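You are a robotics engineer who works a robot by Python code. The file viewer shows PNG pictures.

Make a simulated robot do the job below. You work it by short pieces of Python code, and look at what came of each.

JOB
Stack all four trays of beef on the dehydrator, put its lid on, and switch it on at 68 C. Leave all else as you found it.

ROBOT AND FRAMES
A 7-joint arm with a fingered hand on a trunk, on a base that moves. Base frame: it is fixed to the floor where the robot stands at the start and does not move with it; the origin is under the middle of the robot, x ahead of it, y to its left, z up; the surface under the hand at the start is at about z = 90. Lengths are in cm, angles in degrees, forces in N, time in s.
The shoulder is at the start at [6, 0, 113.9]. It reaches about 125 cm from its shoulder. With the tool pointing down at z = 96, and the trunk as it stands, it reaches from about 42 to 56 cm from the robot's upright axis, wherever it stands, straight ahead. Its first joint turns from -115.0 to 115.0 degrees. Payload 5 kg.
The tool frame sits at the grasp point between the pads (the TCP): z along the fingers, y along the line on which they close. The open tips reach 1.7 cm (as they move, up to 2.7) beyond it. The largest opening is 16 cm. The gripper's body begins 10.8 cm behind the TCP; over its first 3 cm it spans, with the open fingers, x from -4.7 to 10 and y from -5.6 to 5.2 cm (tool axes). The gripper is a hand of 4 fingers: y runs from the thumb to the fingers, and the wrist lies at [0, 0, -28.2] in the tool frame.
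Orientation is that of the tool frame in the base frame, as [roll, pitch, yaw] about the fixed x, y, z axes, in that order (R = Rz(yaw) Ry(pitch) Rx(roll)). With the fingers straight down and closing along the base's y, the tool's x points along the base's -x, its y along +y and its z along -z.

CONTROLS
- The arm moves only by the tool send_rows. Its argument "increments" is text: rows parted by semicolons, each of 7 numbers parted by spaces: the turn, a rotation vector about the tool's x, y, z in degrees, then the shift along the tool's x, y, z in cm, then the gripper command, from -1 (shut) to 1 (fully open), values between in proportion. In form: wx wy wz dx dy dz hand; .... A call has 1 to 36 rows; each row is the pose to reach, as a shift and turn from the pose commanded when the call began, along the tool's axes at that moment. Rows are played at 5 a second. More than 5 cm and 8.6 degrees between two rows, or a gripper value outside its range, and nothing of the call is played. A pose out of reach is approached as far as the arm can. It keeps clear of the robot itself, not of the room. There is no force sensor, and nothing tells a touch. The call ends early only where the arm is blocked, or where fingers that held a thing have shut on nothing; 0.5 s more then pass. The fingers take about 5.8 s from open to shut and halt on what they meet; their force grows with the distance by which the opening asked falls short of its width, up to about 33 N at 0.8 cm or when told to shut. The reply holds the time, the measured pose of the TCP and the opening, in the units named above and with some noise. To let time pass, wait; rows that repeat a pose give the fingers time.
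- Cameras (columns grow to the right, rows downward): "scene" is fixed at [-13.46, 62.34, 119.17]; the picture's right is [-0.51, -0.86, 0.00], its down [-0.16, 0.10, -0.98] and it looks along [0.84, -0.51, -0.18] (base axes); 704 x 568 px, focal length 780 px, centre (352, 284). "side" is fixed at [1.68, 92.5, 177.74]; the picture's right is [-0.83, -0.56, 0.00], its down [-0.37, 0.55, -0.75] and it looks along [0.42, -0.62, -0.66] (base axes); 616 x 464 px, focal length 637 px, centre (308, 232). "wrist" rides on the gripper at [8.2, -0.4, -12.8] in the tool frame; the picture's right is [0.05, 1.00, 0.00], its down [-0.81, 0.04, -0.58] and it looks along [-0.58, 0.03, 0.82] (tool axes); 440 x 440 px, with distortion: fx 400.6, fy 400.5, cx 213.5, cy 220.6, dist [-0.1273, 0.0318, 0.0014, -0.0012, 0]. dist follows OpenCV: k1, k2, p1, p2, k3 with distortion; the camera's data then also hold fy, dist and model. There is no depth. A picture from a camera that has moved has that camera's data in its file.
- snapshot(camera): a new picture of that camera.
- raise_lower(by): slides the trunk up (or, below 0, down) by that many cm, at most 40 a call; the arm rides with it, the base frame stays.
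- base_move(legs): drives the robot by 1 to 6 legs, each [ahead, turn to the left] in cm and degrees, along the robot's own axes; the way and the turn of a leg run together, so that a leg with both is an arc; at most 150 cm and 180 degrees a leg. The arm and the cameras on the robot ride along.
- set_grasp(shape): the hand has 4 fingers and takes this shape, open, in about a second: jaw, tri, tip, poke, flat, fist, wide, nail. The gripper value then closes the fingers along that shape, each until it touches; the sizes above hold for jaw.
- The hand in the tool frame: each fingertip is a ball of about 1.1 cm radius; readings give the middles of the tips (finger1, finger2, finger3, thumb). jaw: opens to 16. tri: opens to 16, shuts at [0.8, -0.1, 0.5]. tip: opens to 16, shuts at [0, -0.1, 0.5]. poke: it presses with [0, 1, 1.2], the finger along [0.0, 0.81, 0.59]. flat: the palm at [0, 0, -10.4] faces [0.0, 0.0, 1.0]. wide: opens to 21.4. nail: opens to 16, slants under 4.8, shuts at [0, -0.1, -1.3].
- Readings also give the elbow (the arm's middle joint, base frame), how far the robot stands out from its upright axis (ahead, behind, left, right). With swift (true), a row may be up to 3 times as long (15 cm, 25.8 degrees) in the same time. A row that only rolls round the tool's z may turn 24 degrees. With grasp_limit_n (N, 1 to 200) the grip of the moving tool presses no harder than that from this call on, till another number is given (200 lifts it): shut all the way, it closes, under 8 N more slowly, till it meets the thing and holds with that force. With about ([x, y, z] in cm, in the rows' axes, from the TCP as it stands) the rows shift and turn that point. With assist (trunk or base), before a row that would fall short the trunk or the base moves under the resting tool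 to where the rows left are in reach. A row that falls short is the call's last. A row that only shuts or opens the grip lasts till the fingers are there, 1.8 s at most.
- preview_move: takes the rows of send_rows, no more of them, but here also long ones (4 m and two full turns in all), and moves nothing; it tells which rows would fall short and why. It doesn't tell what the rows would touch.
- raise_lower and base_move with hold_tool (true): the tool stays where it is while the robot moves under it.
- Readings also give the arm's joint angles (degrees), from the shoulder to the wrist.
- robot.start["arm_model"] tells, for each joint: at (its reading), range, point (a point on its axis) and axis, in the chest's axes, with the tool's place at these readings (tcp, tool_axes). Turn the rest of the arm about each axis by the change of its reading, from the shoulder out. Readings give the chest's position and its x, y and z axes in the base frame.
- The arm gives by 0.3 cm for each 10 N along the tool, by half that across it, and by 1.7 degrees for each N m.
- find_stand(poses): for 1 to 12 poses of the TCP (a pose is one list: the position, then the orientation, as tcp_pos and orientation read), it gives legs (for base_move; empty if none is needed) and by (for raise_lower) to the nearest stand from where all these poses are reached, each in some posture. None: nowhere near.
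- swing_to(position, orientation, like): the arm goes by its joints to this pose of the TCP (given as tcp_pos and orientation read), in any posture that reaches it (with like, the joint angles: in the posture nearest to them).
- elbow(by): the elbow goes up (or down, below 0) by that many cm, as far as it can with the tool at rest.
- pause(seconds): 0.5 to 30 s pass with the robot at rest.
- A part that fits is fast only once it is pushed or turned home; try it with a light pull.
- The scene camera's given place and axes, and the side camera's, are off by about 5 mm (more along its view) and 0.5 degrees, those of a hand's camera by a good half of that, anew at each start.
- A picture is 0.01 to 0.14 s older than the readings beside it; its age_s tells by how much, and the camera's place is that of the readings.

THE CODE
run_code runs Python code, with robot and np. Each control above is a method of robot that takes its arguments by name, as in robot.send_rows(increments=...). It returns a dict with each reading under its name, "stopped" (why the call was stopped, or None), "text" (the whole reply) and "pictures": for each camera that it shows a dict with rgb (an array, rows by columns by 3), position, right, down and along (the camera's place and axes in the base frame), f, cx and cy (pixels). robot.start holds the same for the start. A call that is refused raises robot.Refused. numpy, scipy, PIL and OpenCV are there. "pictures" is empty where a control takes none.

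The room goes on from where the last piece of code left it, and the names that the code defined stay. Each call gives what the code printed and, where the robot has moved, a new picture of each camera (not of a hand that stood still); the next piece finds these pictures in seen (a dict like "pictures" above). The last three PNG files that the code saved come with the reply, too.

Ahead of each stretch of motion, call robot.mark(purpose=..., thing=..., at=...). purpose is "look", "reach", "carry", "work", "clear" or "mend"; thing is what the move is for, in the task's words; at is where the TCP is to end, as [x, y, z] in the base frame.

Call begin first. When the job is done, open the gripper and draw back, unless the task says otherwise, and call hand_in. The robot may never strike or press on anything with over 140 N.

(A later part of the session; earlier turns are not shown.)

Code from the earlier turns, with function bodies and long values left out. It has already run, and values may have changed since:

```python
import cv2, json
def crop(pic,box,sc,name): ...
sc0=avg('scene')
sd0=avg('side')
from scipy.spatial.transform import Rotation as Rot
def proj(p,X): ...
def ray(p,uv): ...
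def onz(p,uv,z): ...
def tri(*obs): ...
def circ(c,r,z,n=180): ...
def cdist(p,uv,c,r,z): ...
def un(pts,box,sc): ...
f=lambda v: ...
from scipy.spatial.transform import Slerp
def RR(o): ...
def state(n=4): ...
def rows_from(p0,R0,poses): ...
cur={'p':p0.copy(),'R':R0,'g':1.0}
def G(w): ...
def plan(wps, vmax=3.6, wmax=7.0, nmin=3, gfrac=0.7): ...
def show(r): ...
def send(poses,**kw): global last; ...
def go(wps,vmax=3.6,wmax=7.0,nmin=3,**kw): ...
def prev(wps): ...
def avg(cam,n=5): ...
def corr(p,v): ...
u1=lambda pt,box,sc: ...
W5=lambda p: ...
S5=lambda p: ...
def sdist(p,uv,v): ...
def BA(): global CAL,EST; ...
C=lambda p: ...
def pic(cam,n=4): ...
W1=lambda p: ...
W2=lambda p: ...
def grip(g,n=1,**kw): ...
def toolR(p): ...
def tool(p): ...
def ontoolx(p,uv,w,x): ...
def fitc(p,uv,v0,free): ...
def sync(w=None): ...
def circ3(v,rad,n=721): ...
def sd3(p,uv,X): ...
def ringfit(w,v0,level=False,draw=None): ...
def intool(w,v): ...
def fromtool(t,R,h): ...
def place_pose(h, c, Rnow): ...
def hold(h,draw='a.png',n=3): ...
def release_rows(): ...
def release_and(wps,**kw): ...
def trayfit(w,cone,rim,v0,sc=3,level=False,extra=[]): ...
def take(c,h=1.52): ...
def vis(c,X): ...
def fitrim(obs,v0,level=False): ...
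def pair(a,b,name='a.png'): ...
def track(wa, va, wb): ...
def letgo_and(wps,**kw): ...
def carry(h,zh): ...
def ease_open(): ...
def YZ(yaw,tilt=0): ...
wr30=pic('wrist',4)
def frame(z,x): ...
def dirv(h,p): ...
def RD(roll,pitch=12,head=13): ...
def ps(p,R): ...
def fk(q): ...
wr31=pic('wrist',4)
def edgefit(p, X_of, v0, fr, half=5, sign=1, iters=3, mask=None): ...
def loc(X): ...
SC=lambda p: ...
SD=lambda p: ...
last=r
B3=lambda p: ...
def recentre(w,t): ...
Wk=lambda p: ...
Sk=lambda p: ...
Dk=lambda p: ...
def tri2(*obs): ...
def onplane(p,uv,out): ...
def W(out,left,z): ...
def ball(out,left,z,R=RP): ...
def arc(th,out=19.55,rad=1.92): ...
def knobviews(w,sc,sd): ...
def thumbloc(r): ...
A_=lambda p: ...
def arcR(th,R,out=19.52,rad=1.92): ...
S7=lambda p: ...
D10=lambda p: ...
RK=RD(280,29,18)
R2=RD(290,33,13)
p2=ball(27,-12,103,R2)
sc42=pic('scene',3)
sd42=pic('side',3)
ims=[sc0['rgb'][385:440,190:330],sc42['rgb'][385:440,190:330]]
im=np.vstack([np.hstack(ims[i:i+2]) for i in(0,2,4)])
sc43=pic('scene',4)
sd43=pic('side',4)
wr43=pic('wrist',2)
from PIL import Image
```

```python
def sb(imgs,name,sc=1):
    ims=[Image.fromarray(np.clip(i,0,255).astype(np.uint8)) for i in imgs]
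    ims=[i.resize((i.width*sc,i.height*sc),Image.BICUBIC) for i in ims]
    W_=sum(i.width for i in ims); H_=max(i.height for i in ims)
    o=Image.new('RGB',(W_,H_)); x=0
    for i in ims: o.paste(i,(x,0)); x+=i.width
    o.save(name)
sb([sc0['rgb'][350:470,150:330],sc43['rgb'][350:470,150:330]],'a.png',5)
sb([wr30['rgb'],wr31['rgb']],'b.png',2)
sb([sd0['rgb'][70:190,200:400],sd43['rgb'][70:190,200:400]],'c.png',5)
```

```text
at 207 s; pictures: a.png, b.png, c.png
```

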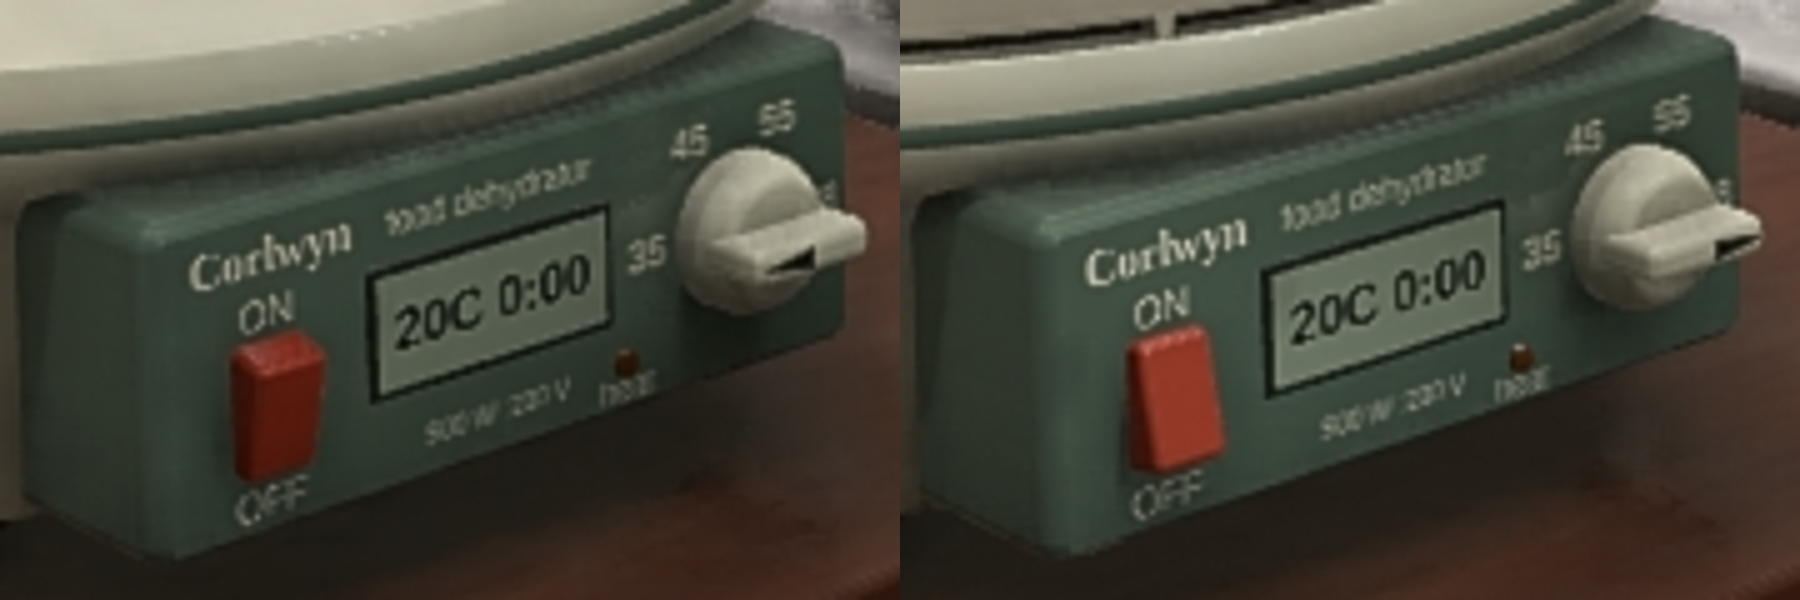

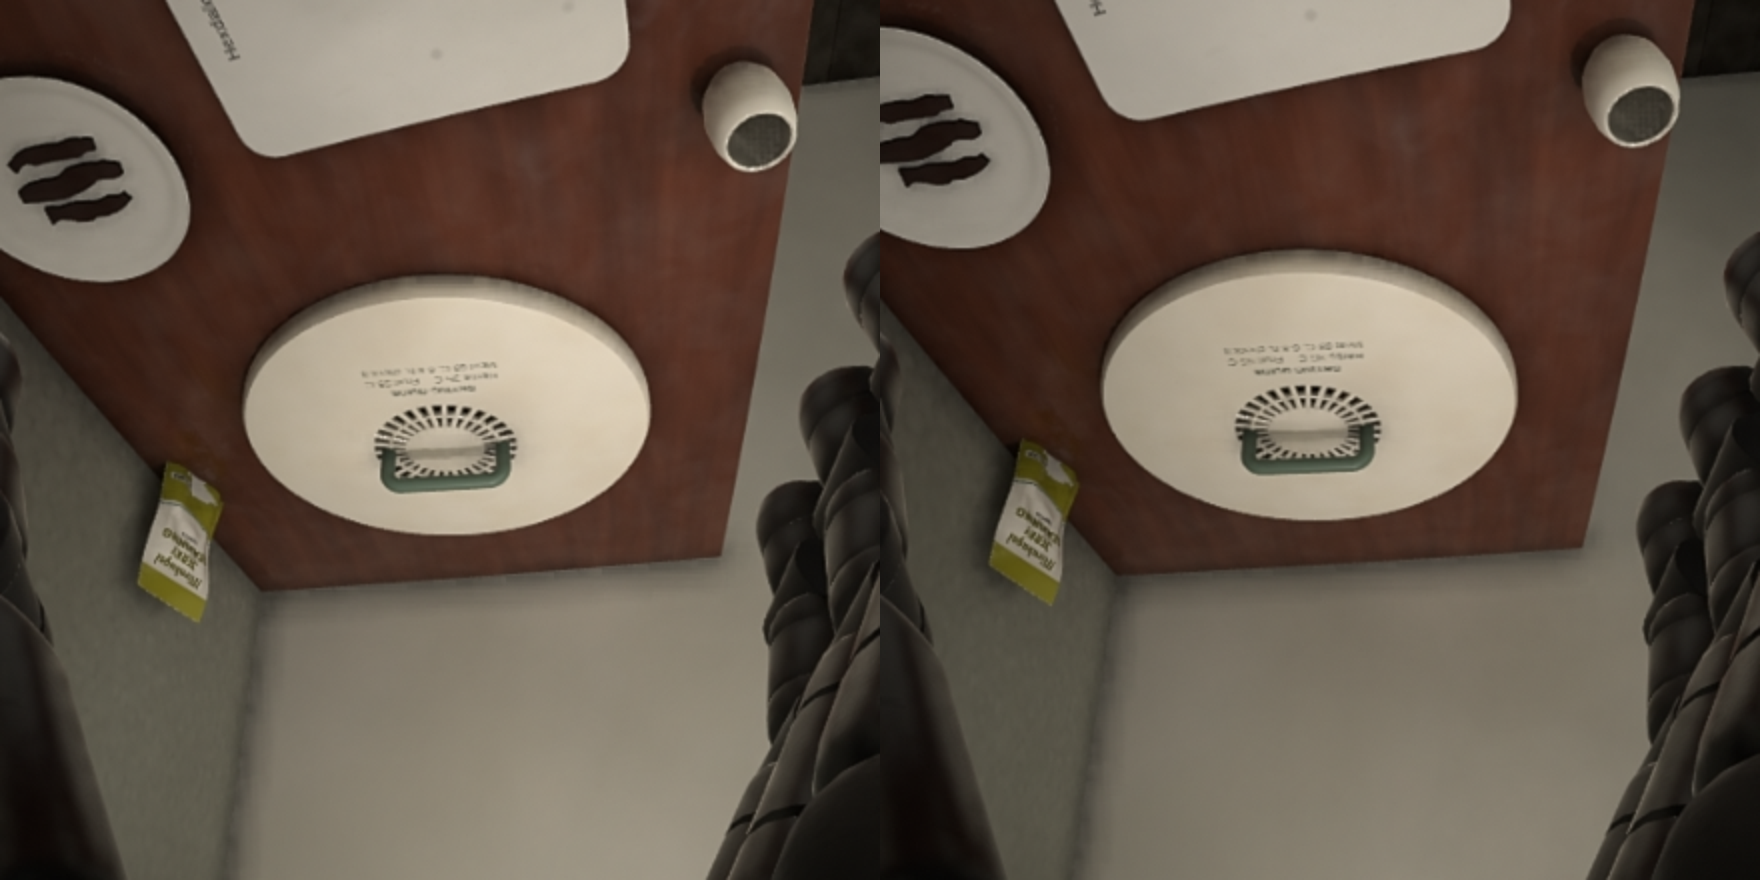

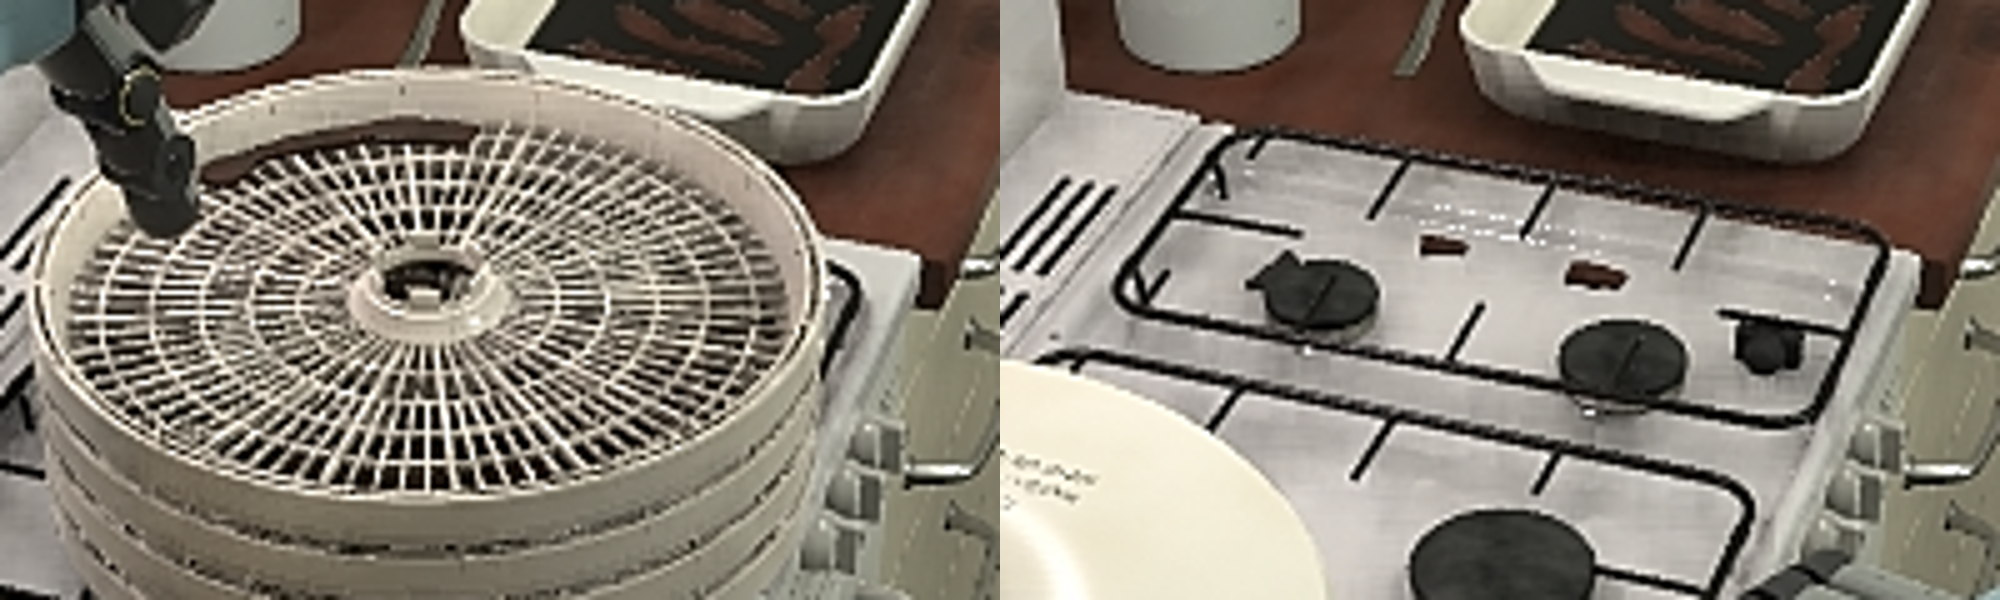

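```python
ims=[]
for k in range(2):
    r=robot.pause(seconds=30); p=pic('scene',4); ims.append(p['rgb'][350:470,150:330]); print(r['time_s'],p['rgb'][422,274])
sb(ims,'a.png',5)
```

```text
239.4 [54 30 10]
271.1 [55 30 10]
at 273 s; pictures: scene, wrist, side, a.png
```

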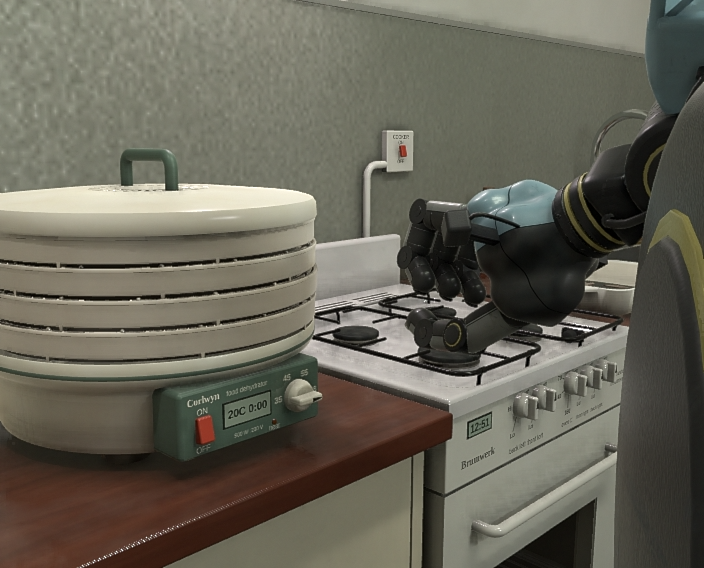

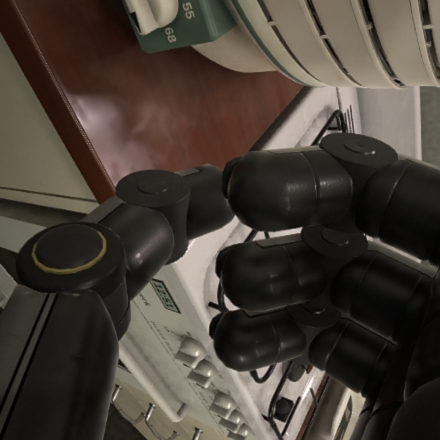

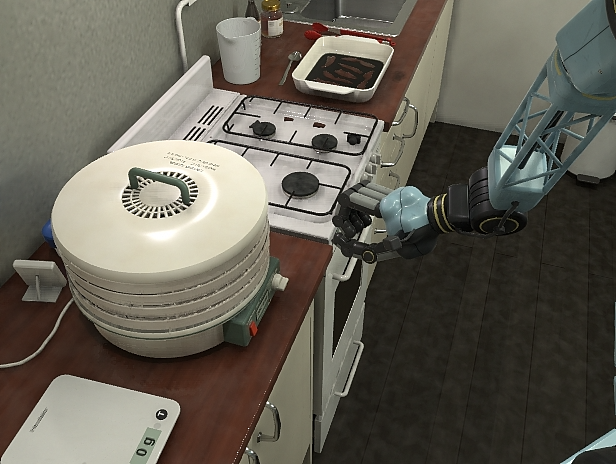

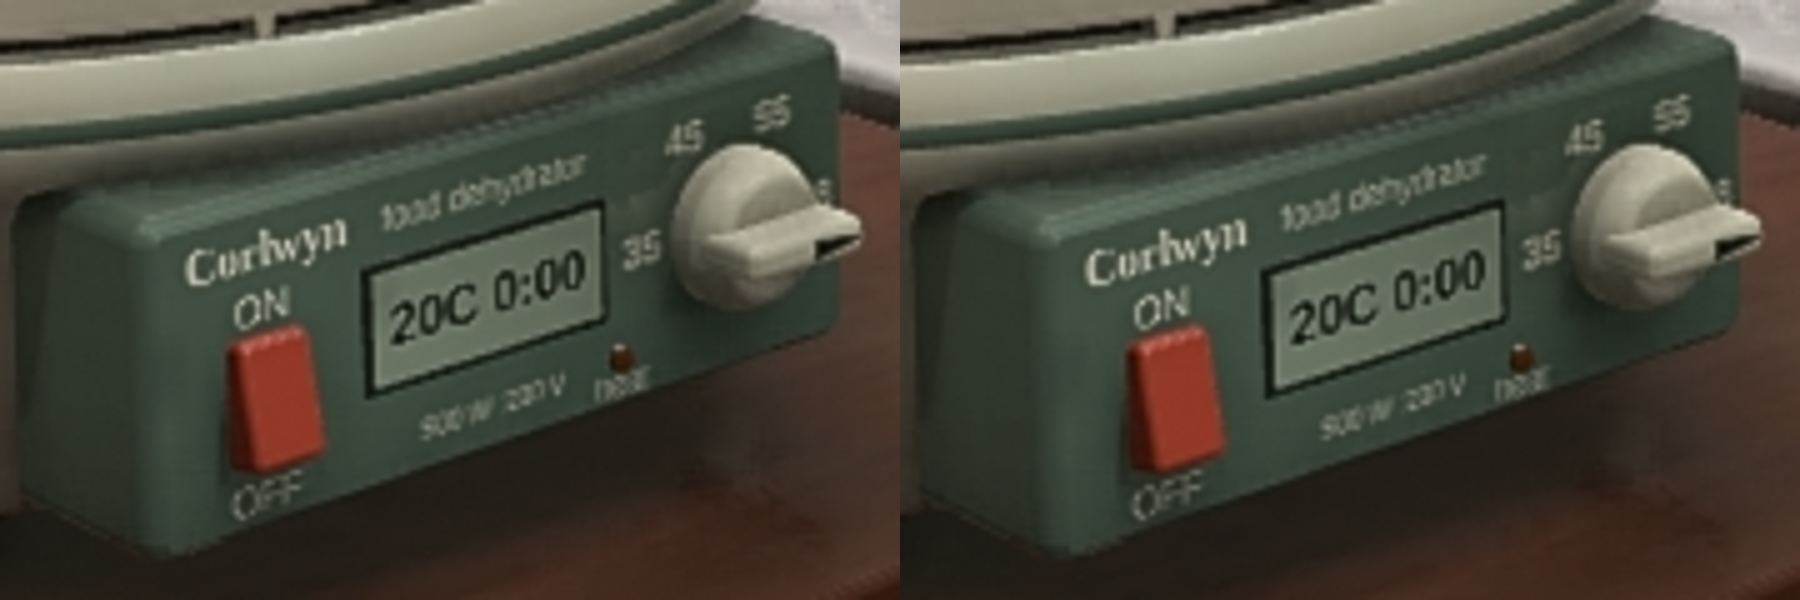

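```python
crop(sd43,(200,80,400,230),7,'a.png'); crop(sd0,(200,80,400,230),7,'b.png')
print(last['text'])
```

```text
time_s: 173.7
tcp_pos: [41.7, 21.38, 103.12]
orientation: [124.7, -16.4, 91.8]
grip_width: 0.0
shape: poke
fingertips: [[3.03, 1.43, -3.83], [-0.05, 1.34, -3.9], [-2.92, 1.46, -3.99], [-0.04, -0.06, 0.41]]
joint angles: [18.8, 21.0, -1.4, 135.3, 103.9, 48.1, -132.4]
elbow: [3.52, 32.82, 158.86]
joints allow a turn about the tool's z of: [310.0, -40.0]
trunk travel left (down, up): [-49.4, 49.6]
robot x, y, heading: [-17.14, 51.07, -26.3]
stands out: [69.9, 31.0, 38.8, 35.0]
chest position: [-17.39, 51.14, 113.94]
chest axes: [[0.8976, -0.4407, -0.0001], [0.4407, 0.8976, 0.0001], [0.0, -0.0001, 1.0]]
at 273 s; pictures: a.png, b.png
```

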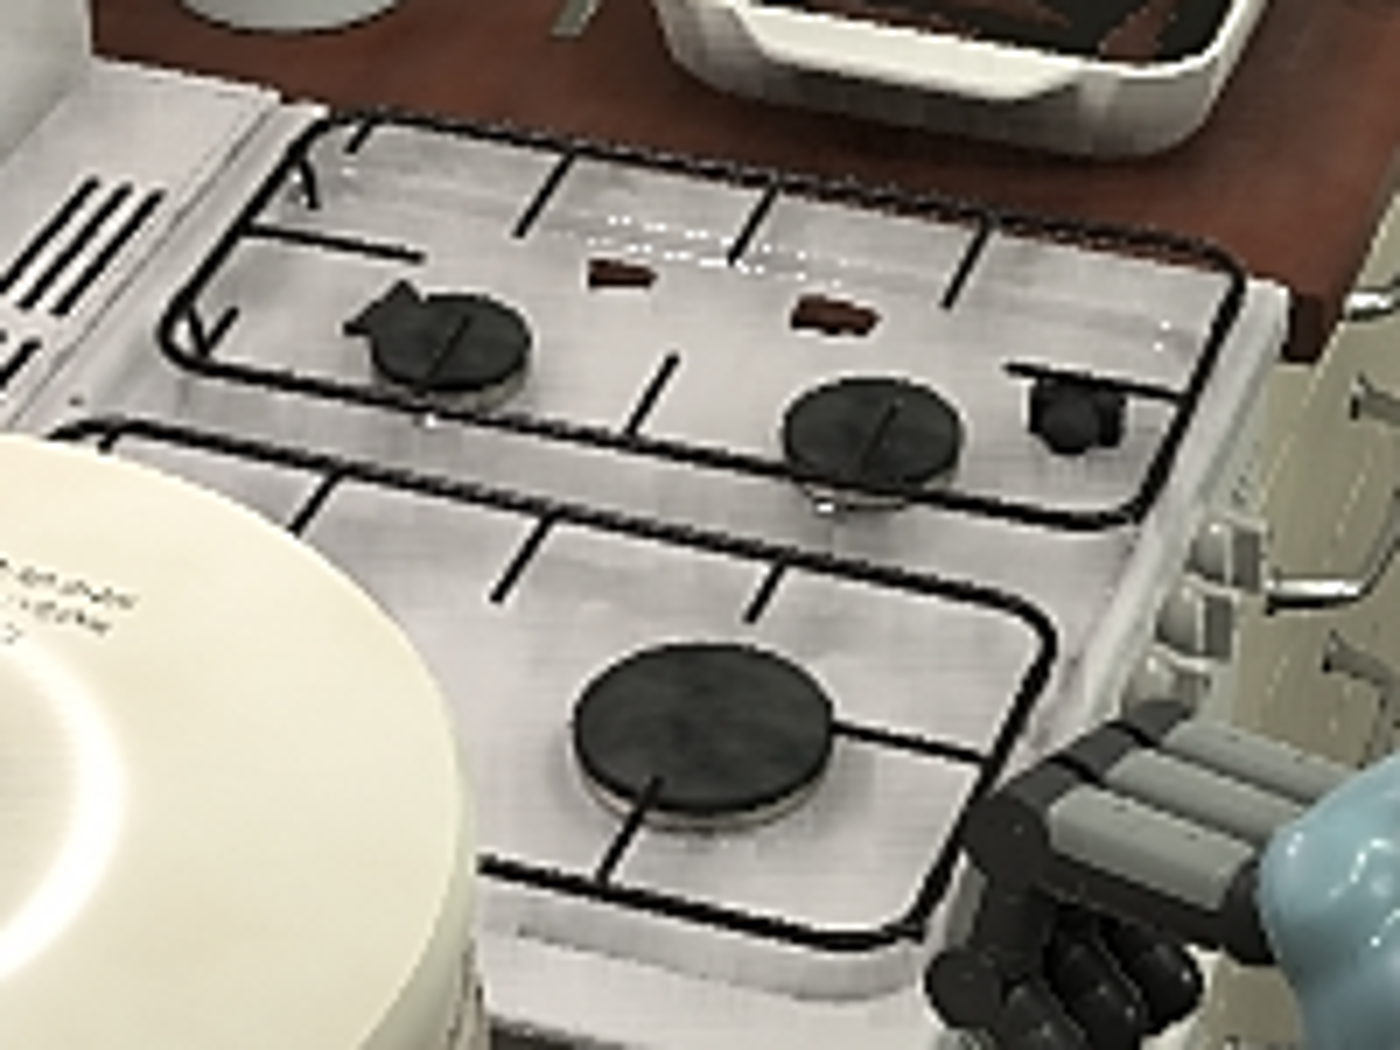

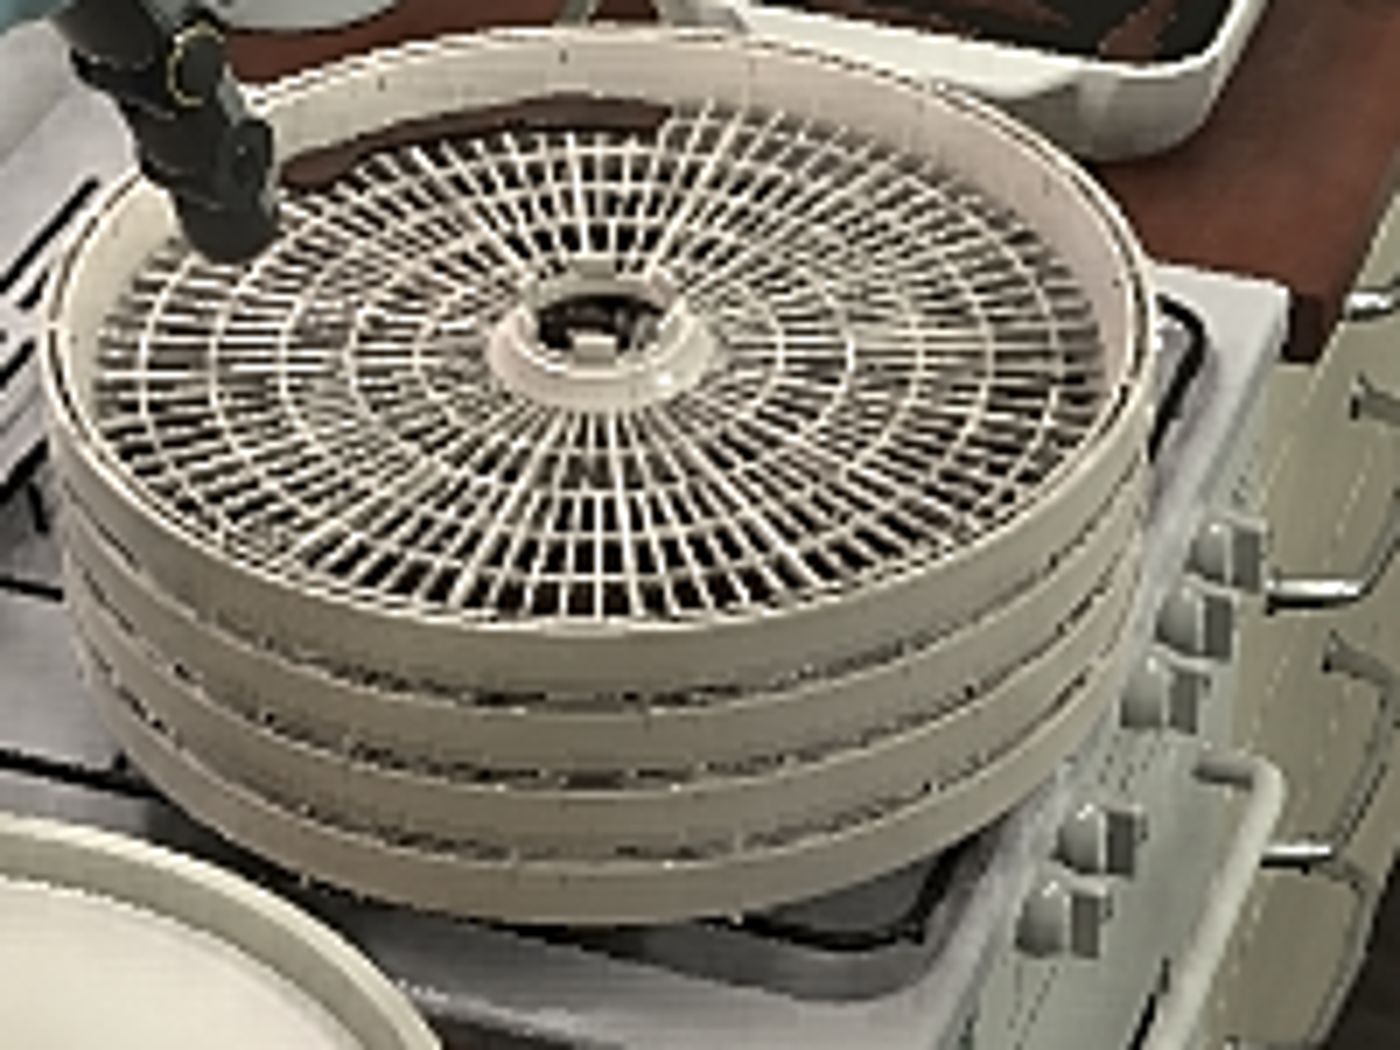

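```python
box=(200,80,400,230); cs=C(sd43)
P=lambda pts,z=92.2:onz(cs,un(pts,box,7),z)
n=np.array([0.963,0.271,0]); t=np.array([-0.271,0.963,0])
def nt(X): return np.c_[X@n,X@t].round(1)
for nm,pts in dict(Rleft=[(205,366),(420,403),(628,440),(780,470),(930,498),(1090,522)],Rright=[(380,120),(572,152),(772,185),(985,220),(1190,252)],Rfront=[(1235,295),(1187,400),(1145,495)],Rback=[(310,140),(240,230),(172,318)],
   Lright=[(120,428),(340,470),(552,513),(785,560),(1005,605)],Lleft=[(485,863),(605,888),(850,940)],Lfront=[(1045,650),(988,765),(915,915)],midspur=[(628,440),(675,355),(732,262),(772,185)],frontspur=[(1008,369),(1187,400)],burn=[(450,342),(872,435),(704,730)],old=[(1165,305),(1195,325),(1195,355),(1155,440)]).items():
    X=P(pts); print(nm,nt(X).tolist(),X[:,:2].round(1).tolist())
print(nt(P([(620,272),(835,315),(1075,415),(385,310)],90.8)))
crop(sc43,(300,270,640,400),4,'a.png');crop(sc0,(300,270,640,400),4,'b.png')
```

```text
Rleft [[85.5, -30.6], [77.6, -30.8], [70.0, -30.9], [64.6, -30.8], [59.3, -30.8], [53.9, -31.1]] [[90.5, -6.3], [83.0, -8.6], [75.8, -10.8], [70.5, -12.2], [65.4, -13.6], [60.3, -15.4]]
Rright [[85.9, -48.1], [78.3, -48.2], [70.5, -48.3], [62.4, -48.4], [54.8, -48.6]] [[95.7, -23.0], [88.4, -25.1], [80.9, -27.3], [73.2, -29.6], [65.9, -31.9]]
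Rfront [[52.6, -46.3], [52.6, -39.2], [52.5, -33.2]] [[63.2, -30.3], [61.2, -23.5], [59.6, -17.8]]
Rback [[87.9, -45.9], [87.9, -39.2], [87.8, -33.1]] [[97.0, -20.4], [95.2, -14.0], [93.5, -8.0]]
Lright [[86.7, -26.2], [78.6, -26.2], [71.0, -26.0], [62.8, -25.9], [55.3, -25.8]] [[90.5, -1.7], [82.8, -3.9], [75.4, -5.8], [67.5, -7.9], [60.2, -9.8]]
Lleft [[66.6, -8.1], [62.8, -8.2], [55.1, -8.2]] [[66.3, 10.2], [62.6, 9.1], [55.2, 7.1]]
Lfront [[53.4, -23.8], [53.5, -17.5], [53.6, -9.9]] [[57.9, -8.5], [56.2, -2.4], [54.2, 5.0]]
midspur [[70.0, -30.9], [70.2, -36.4], [70.3, -42.8], [70.5, -48.3]] [[75.8, -10.8], [77.4, -16.0], [79.2, -22.1], [80.9, -27.3]]
frontspur [[59.0, -39.2], [52.6, -39.2]] [[67.4, -21.7], [61.2, -23.5]]
burn [[78.0, -34.7], [62.3, -33.8], [62.4, -16.4]] [[84.4, -12.3], [69.1, -15.7], [64.5, 1.1]]
old [[54.8, -44.9], [53.5, -43.9], [53.0, -42.1], [53.0, -36.5]] [[64.9, -28.3], [63.4, -27.8], [62.4, -26.1], [60.9, -20.8]]
[[ 74.6 -43. ]
 [ 66.3 -42.7]
 [ 56.5 -39.2]
 [ 81.8 -37.9]]
at 273 s; pictures: a.png, b.png
```

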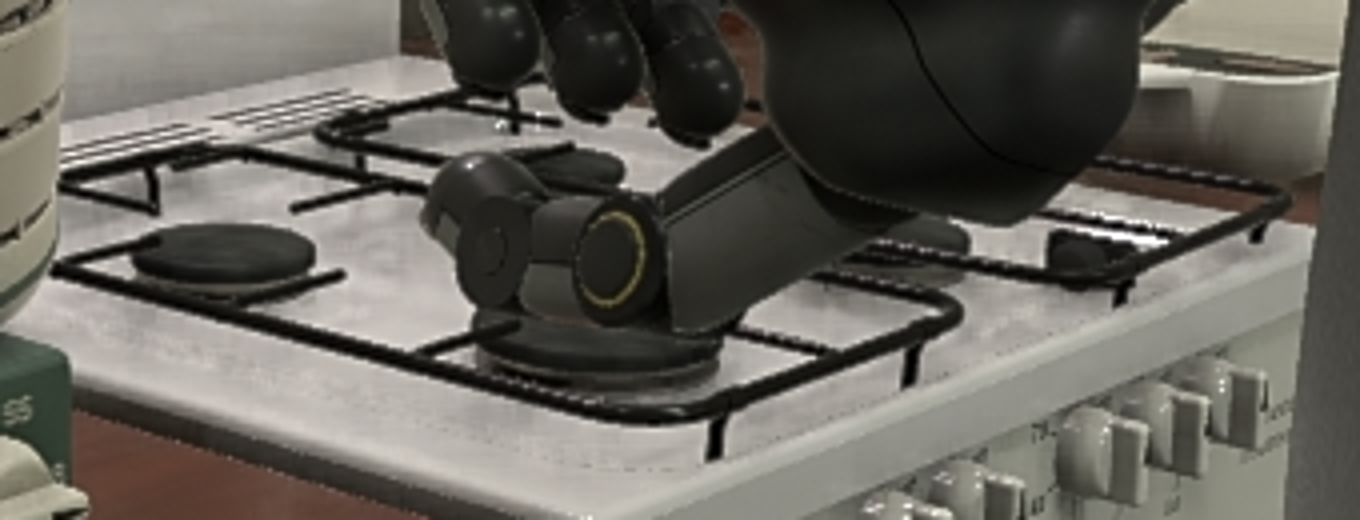

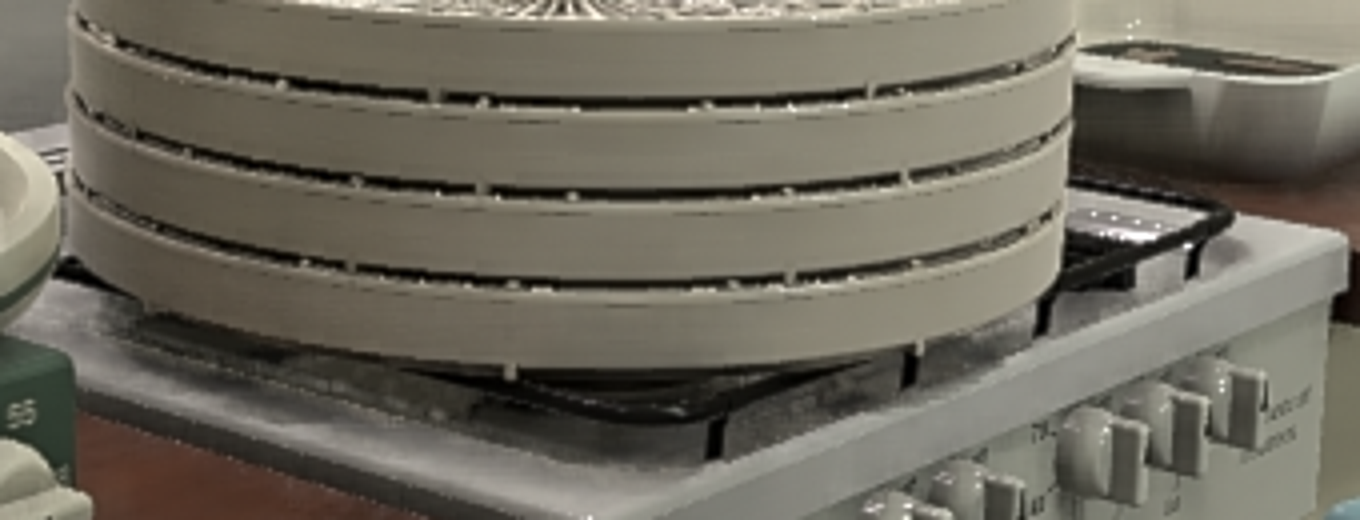

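```python
print(cur['g'])
cc=C(sc43); bx2=(300,270,640,400)
def T2(a,b):
    d1=ray(cs,un([a],box,7))[0]; d2=ray(cc,un([b],bx2,4))[0]
    A=np.c_[d1,-d2]; s=np.linalg.lstsq(A,cc['position']-cs['position'],rcond=None)[0]
    X1=cs['position']+s[0]*d1; X2=cc['position']+s[1]*d2; X=(X1+X2)/2
    return X.round(2),nt(X[None]),round(np.linalg.norm(X1-X2),2)
print(T2((988,765),(832,357)));print(T2((1187,400),(1185,242)));print(T2((605,888),(420,358)));print(T2((420,257),(558,122)));print(T2((497,600),(293,208)))
Rg=RD(368,50,-20); F3=np.array([-3,9.05,0.6])
def NT(a,b,z): return n/np.linalg.norm(n)*a+t/np.linalg.norm(t)*b+np.array([0,0,z])
b0=NT(68.0,-33.3,92.2); pg=b0-Rg.apply(F3); print(b0,pg)
for nm,v in dict(f1=[3,9.05,.6],f2=[0,9.05,.6],f3=F3,th=[0,-9.3,.4],wrist=[0,0,-28.2],cam=[8.2,-.4,-12.8]).items():
    X=pg+Rg.apply(v); print(nm,X.round(1),nt(X[None]))
prev([(pg+[0,0,5],Rg,1),(pg,Rg,1),(pg+5*t,Rg,1)])
```

```text
1.0
(array([56.12, -2.04, 92.41]), array([[ 53.5, -17.2]]), np.float64(0.14))
(array([ 61.21, -23.34,  92.26]), array([[ 52.6, -39.1]]), np.float64(0.13))
(array([62.55,  9.13, 92.31]), array([[62.7, -8.2]]), np.float64(0.2))
(array([ 88.52, -16.03,  92.33]), array([[ 80.9, -39.4]]), np.float64(0.08))
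(array([70.03,  6.82, 96.51]), array([[ 69.3, -12.4]]), np.float64(4.32))
[ 74.48 -13.63  92.2 ] [80.08 -6.58 95.38]
f1 [ 78.5 -16.   96. ] [[ 71.2 -36.6]]
f2 [ 76.5 -14.8  94.1] [[ 69.6 -35. ]]
f3 [ 74.5 -13.6  92.2] [[ 68.  -33.3]]
th [84.4  1.6 95.9] [[ 81.7 -21.3]]
wrist [ 63.   -0.4 117. ] [[ 60.6 -17.5]]
cam [ 78.   -6.6 110.4] [[ 73.3 -27.5]]
every row is in reach
fingertips at the last pose, as now bent (base frame): [[77.6, -3.4, 100.2], [75.6, -2.3, 98.3], [73.5, -1.1, 96.4], [78.8, -2.0, 95.1]]
at 275 s; pictures: scene, wrist, side
```

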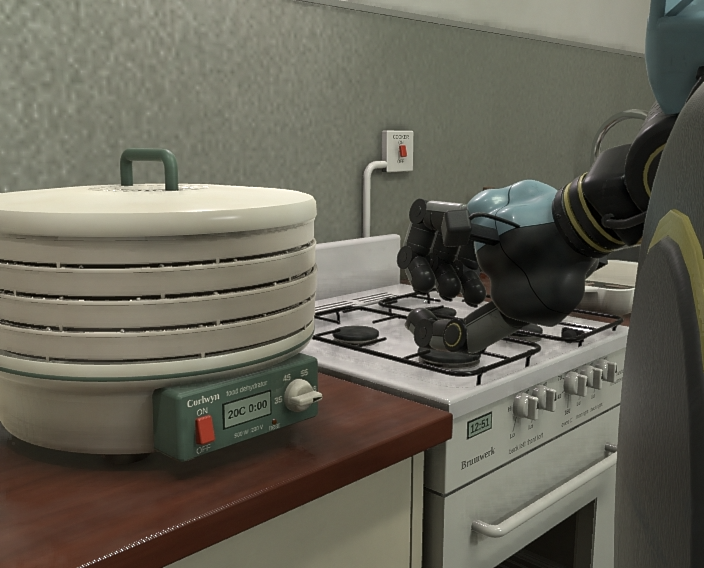

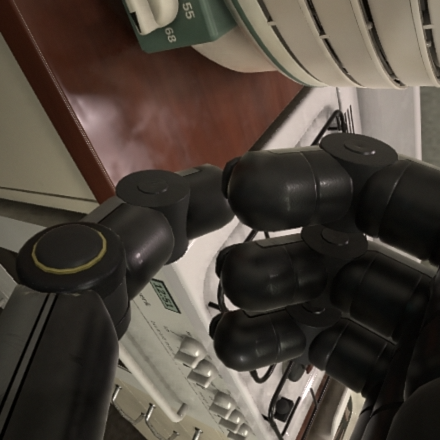

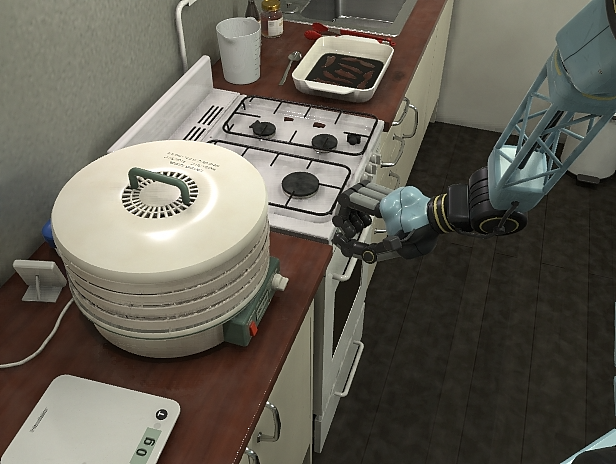

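```python
robot.mark(purpose='mend',thing='pan support of the cooker',at=pg.round(1).tolist())
r=robot.set_grasp(shape='jaw'); show(r); cur['g']=1.0
Rm=Slerp([0,1],Rot.concatenate([cur['R'],Rg]))(0.45)
wps=[([56,5,105],Rm,1),(pg+[0,0,4],Rg,1)]
pl=plan(wps)
HP=np.array([[3,9.05,.6],[-3,9.05,.6],[0,-9.3,.4],[0,-9,-6],[0,0,-28.2],[10,-.4,-12.8]])
print([(round(min(np.linalg.norm((p+R.apply(HP))[:,:2]-[65.5,39.3],axis=1))-17.2,1),round((p+R.apply(HP))[:,2].min(),1)) for p,R,g in pl])
r=send(pl)
sc44=pic('scene');sd44=pic('side');wr44=pic('wrist')
crop(sc44,bx2,4,'a.png');crop(sd44,box,7,'b.png');crop(wr44,(0,0,440,440),2,'c.png')
```

```text
t 276.6 pos [41.73, 21.43, 103.11] ori [124.7, -16.3, 91.8] w 15.88 stopped None
 tips [[3.02, 8.47, 0.74], [-0.03, 8.58, 0.82], [-3.02, 8.57, 0.65], [-0.08, -8.95, 0.69]] 
 q [18.8, 21.0, -1.4, 135.3, 103.9, 48.1, -132.5] elbow [3.52, 32.82, 158.86] chest [-17.39, 51.15, 113.94]
[(np.float64(7.7), np.float64(95.7)), (np.float64(8.4), np.float64(96.1)), (np.float64(10.1), np.float64(96.8)), (np.float64(12.4), np.float64(97.6)), (np.float64(13.1), np.float64(98.3)), (np.float64(12.5), np.float64(99.0)), (np.float64(12.1), np.float64(99.6)), (np.float64(11.9), np.float64(100.2)), (np.float64(11.8), np.float64(100.8)), (np.float64(12.2), np.float64(101.2)), (np.float64(13.1), np.float64(101.4)), (np.float64(13.8), np.float64(101.5)), (np.float64(14.8), np.float64(101.4)), (np.float64(16.4), np.float64(100.2)), (np.float64(18.4), np.float64(98.6)), (np.float64(20.5), np.float64(97.3)), (np.float64(21.8), np.float64(96.5)), (np.float64(22.2), np.float64(96.2))]
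t 281.1 pos [79.71, -6.62, 99.38] ori [-173.5, -39.7, -30.4] w 15.96 stopped None
 tips [[2.95, 9.07, 0.61], [-0.04, 9.01, 0.54], [-3.01, 9.15, 0.54], [-0.04, -9.31, 0.37]] 
 q [-5.7, 62.7, -30.3, 53.9, 57.3, 36.1, 53.4] elbow [30.35, 30.25, 133.66] chest [-17.37, 51.14, 113.94]
 err [-0.37 -0.04  0.  ] [-0.19 -0.08 -0.11]
at 286 s; pictures: scene, wrist, side, a.png, b.png, c.png
```

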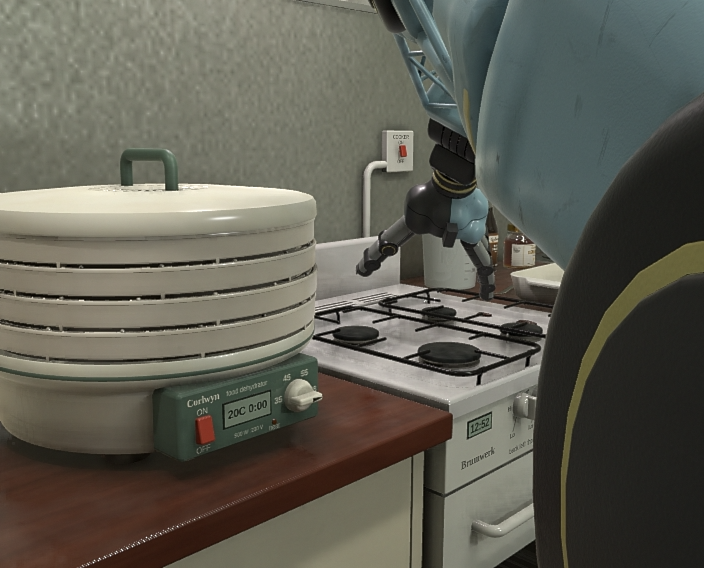

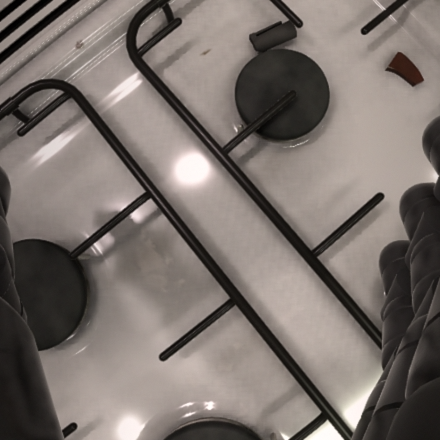

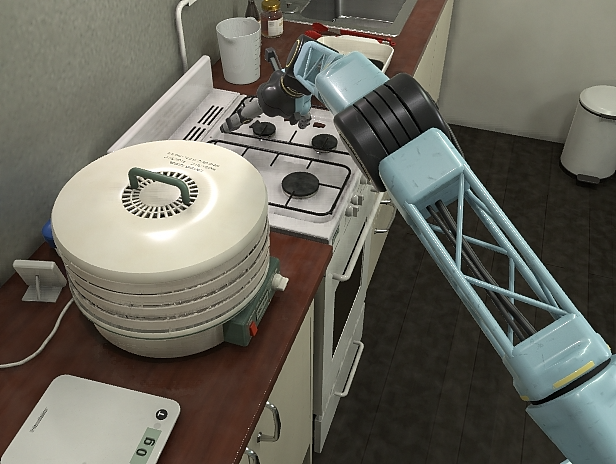

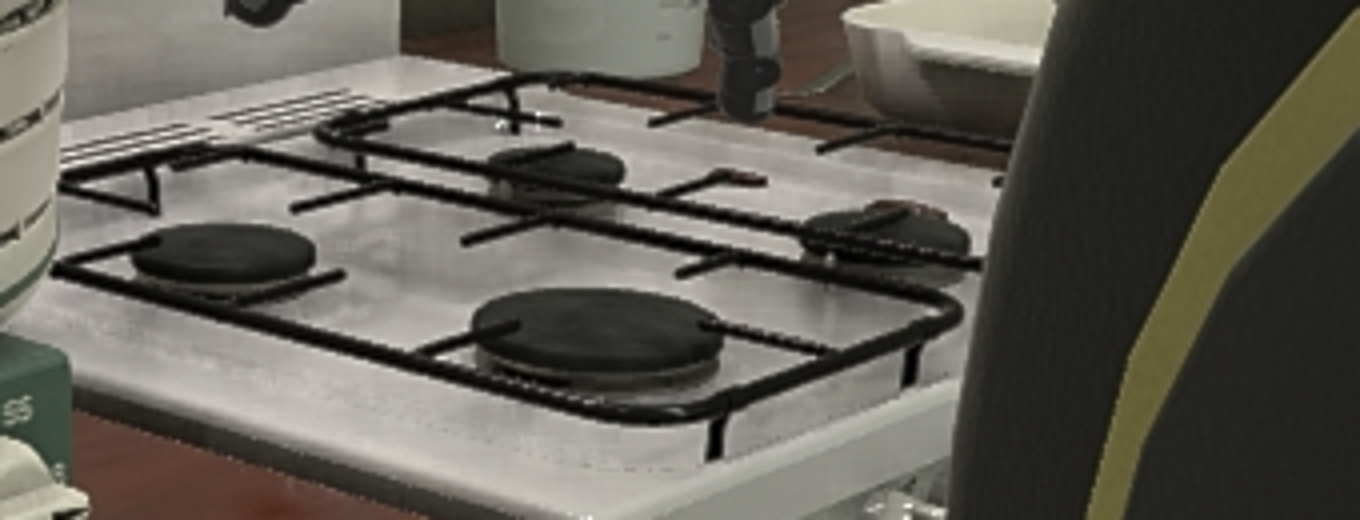

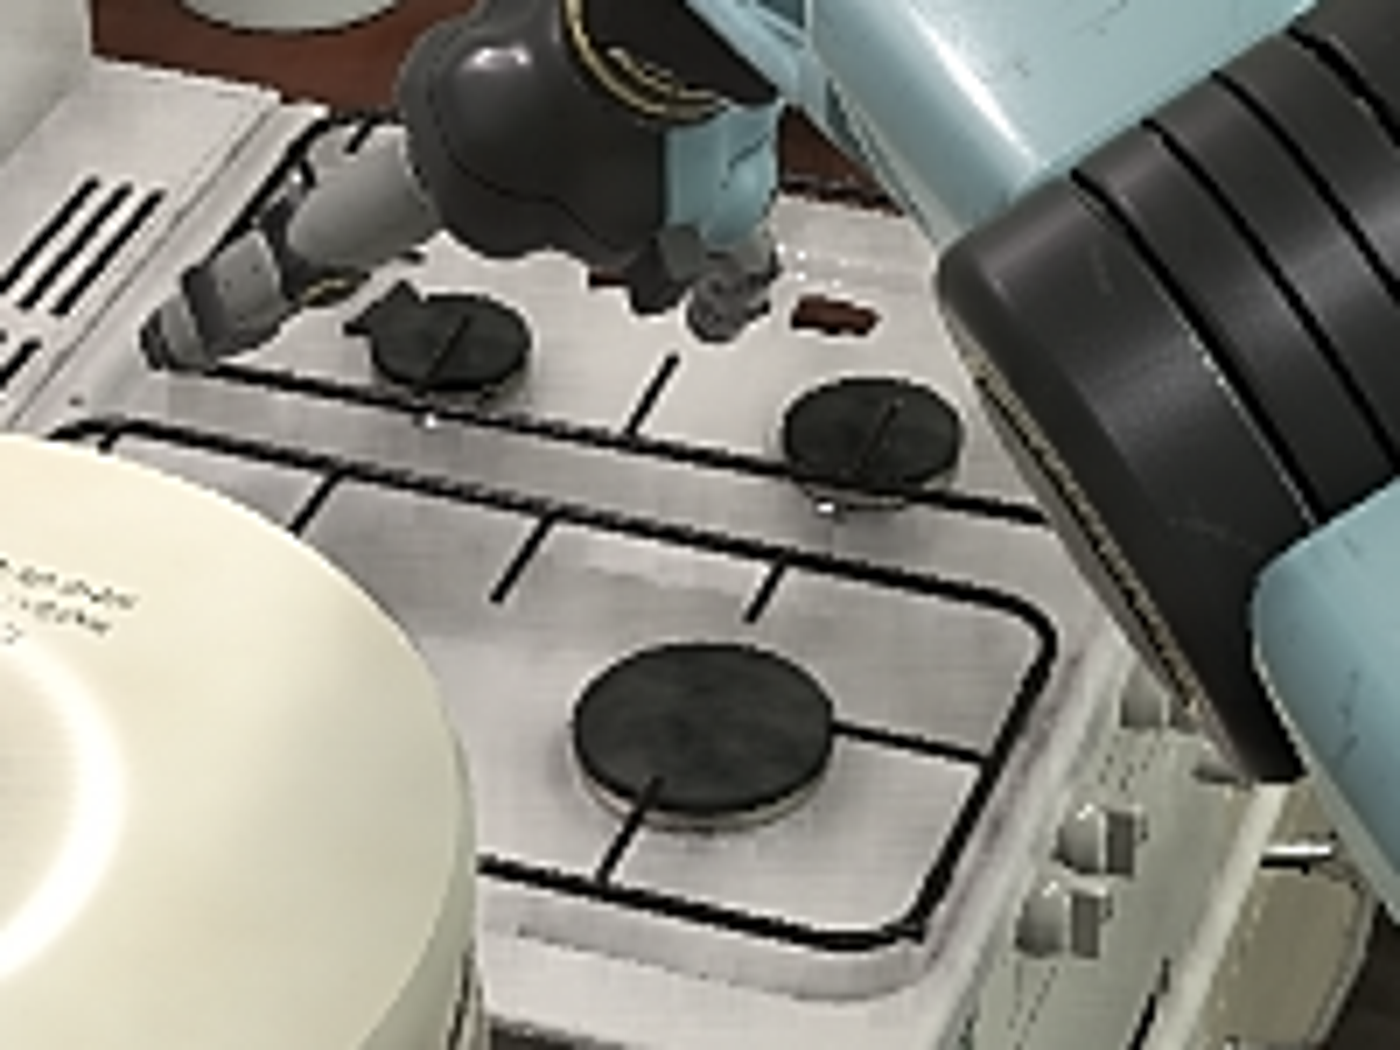

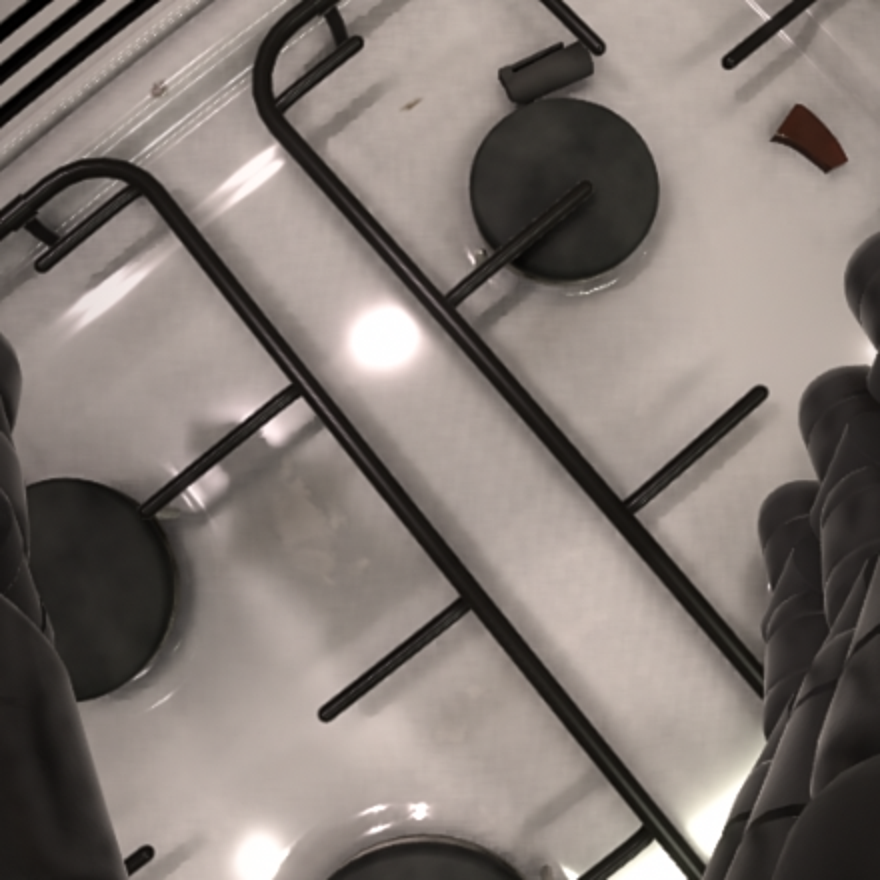

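```python
cw=C(wr44); Wp=lambda pts,z=92.3,c=None:onz(c or cw,un(pts,(0,0),2),z)
print(nt(Wp([(626,512),(762,392),(470,600),(325,714),(448,308),(300,388),(275,118),(750,675),(655,830)])))
print(nt(Wp([(565,188),(658,188),(545,72)],91.8)))
rr=robot.snapshot(camera='wrist'); print(rr.get('tcp_pos'))
b=cur['p']+Rg.apply(F3); print(b,nt(b[None]),(proj(C(sd44),b)-box[:2]+.5)*7,(proj(C(sc44),b)-bx2[:2]+.5)*4,proj(cw,b)*2)
```

```text
[[ 70.3 -30.3]
 [ 70.4 -35.4]
 [ 71.2 -25.4]
 [ 71.3 -20.3]
 [ 77.8 -30.2]
 [ 78.8 -25.5]
 [ 85.7 -30. ]
 [ 64.7 -30. ]
 [ 63.1 -25.3]]
[[ 78.5 -35.2]
 [ 76.7 -37.3]
 [ 81.7 -37.2]]
None
[ 74.48 -13.63  96.2 ] [[ 68.  -33.3]] [[706.73 312.84]] [[737.44  96.1 ]] [[820.81 503.07]]
at 288 s; pictures: none, as the robot has not moved
```

```python
tp=lambda a,b,z:NT(a,b,z)-Rg.apply(F3)
robot.mark(purpose='mend',thing='pan support of the cooker',at=tp(69.4,-28.3,92.25).round(1).tolist())
r=go([(tp(68.3,-33.0,93.2),Rg,1),(tp(68.4,-32.6,92.25),Rg,1),(tp(68.7,-31.8,92.25),Rg,1),(tp(69.5,-28.3,92.25),Rg,1)],vmax=0.8)
sc45=pic('scene');sd45=pic('side');wr45=pic('wrist')
crop(sc45,bx2,4,'a.png');crop(sd45,box,7,'b.png');crop(wr45,(0,0,440,440),2,'c.png')
```

```text
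t 291.4 pos [80.07, -1.5, 95.49] ori [-173.6, -39.6, -30.1] w 15.96 stopped None
 tips [[2.95, 9.07, 0.61], [-0.04, 9.01, 0.54], [-3.01, 9.15, 0.54], [-0.04, -9.31, 0.37]] 
 q [-9.5, 61.3, -28.4, 61.7, 60.6, 29.8, 49.2] elbow [31.15, 33.55, 134.48] chest [-17.38, 51.14, 113.93]
 err [-0.1  -0.14  0.06] [-0.21  0.04  0.13]
at 296 s; pictures: scene, wrist, side, a.png, b.png, c.png
```

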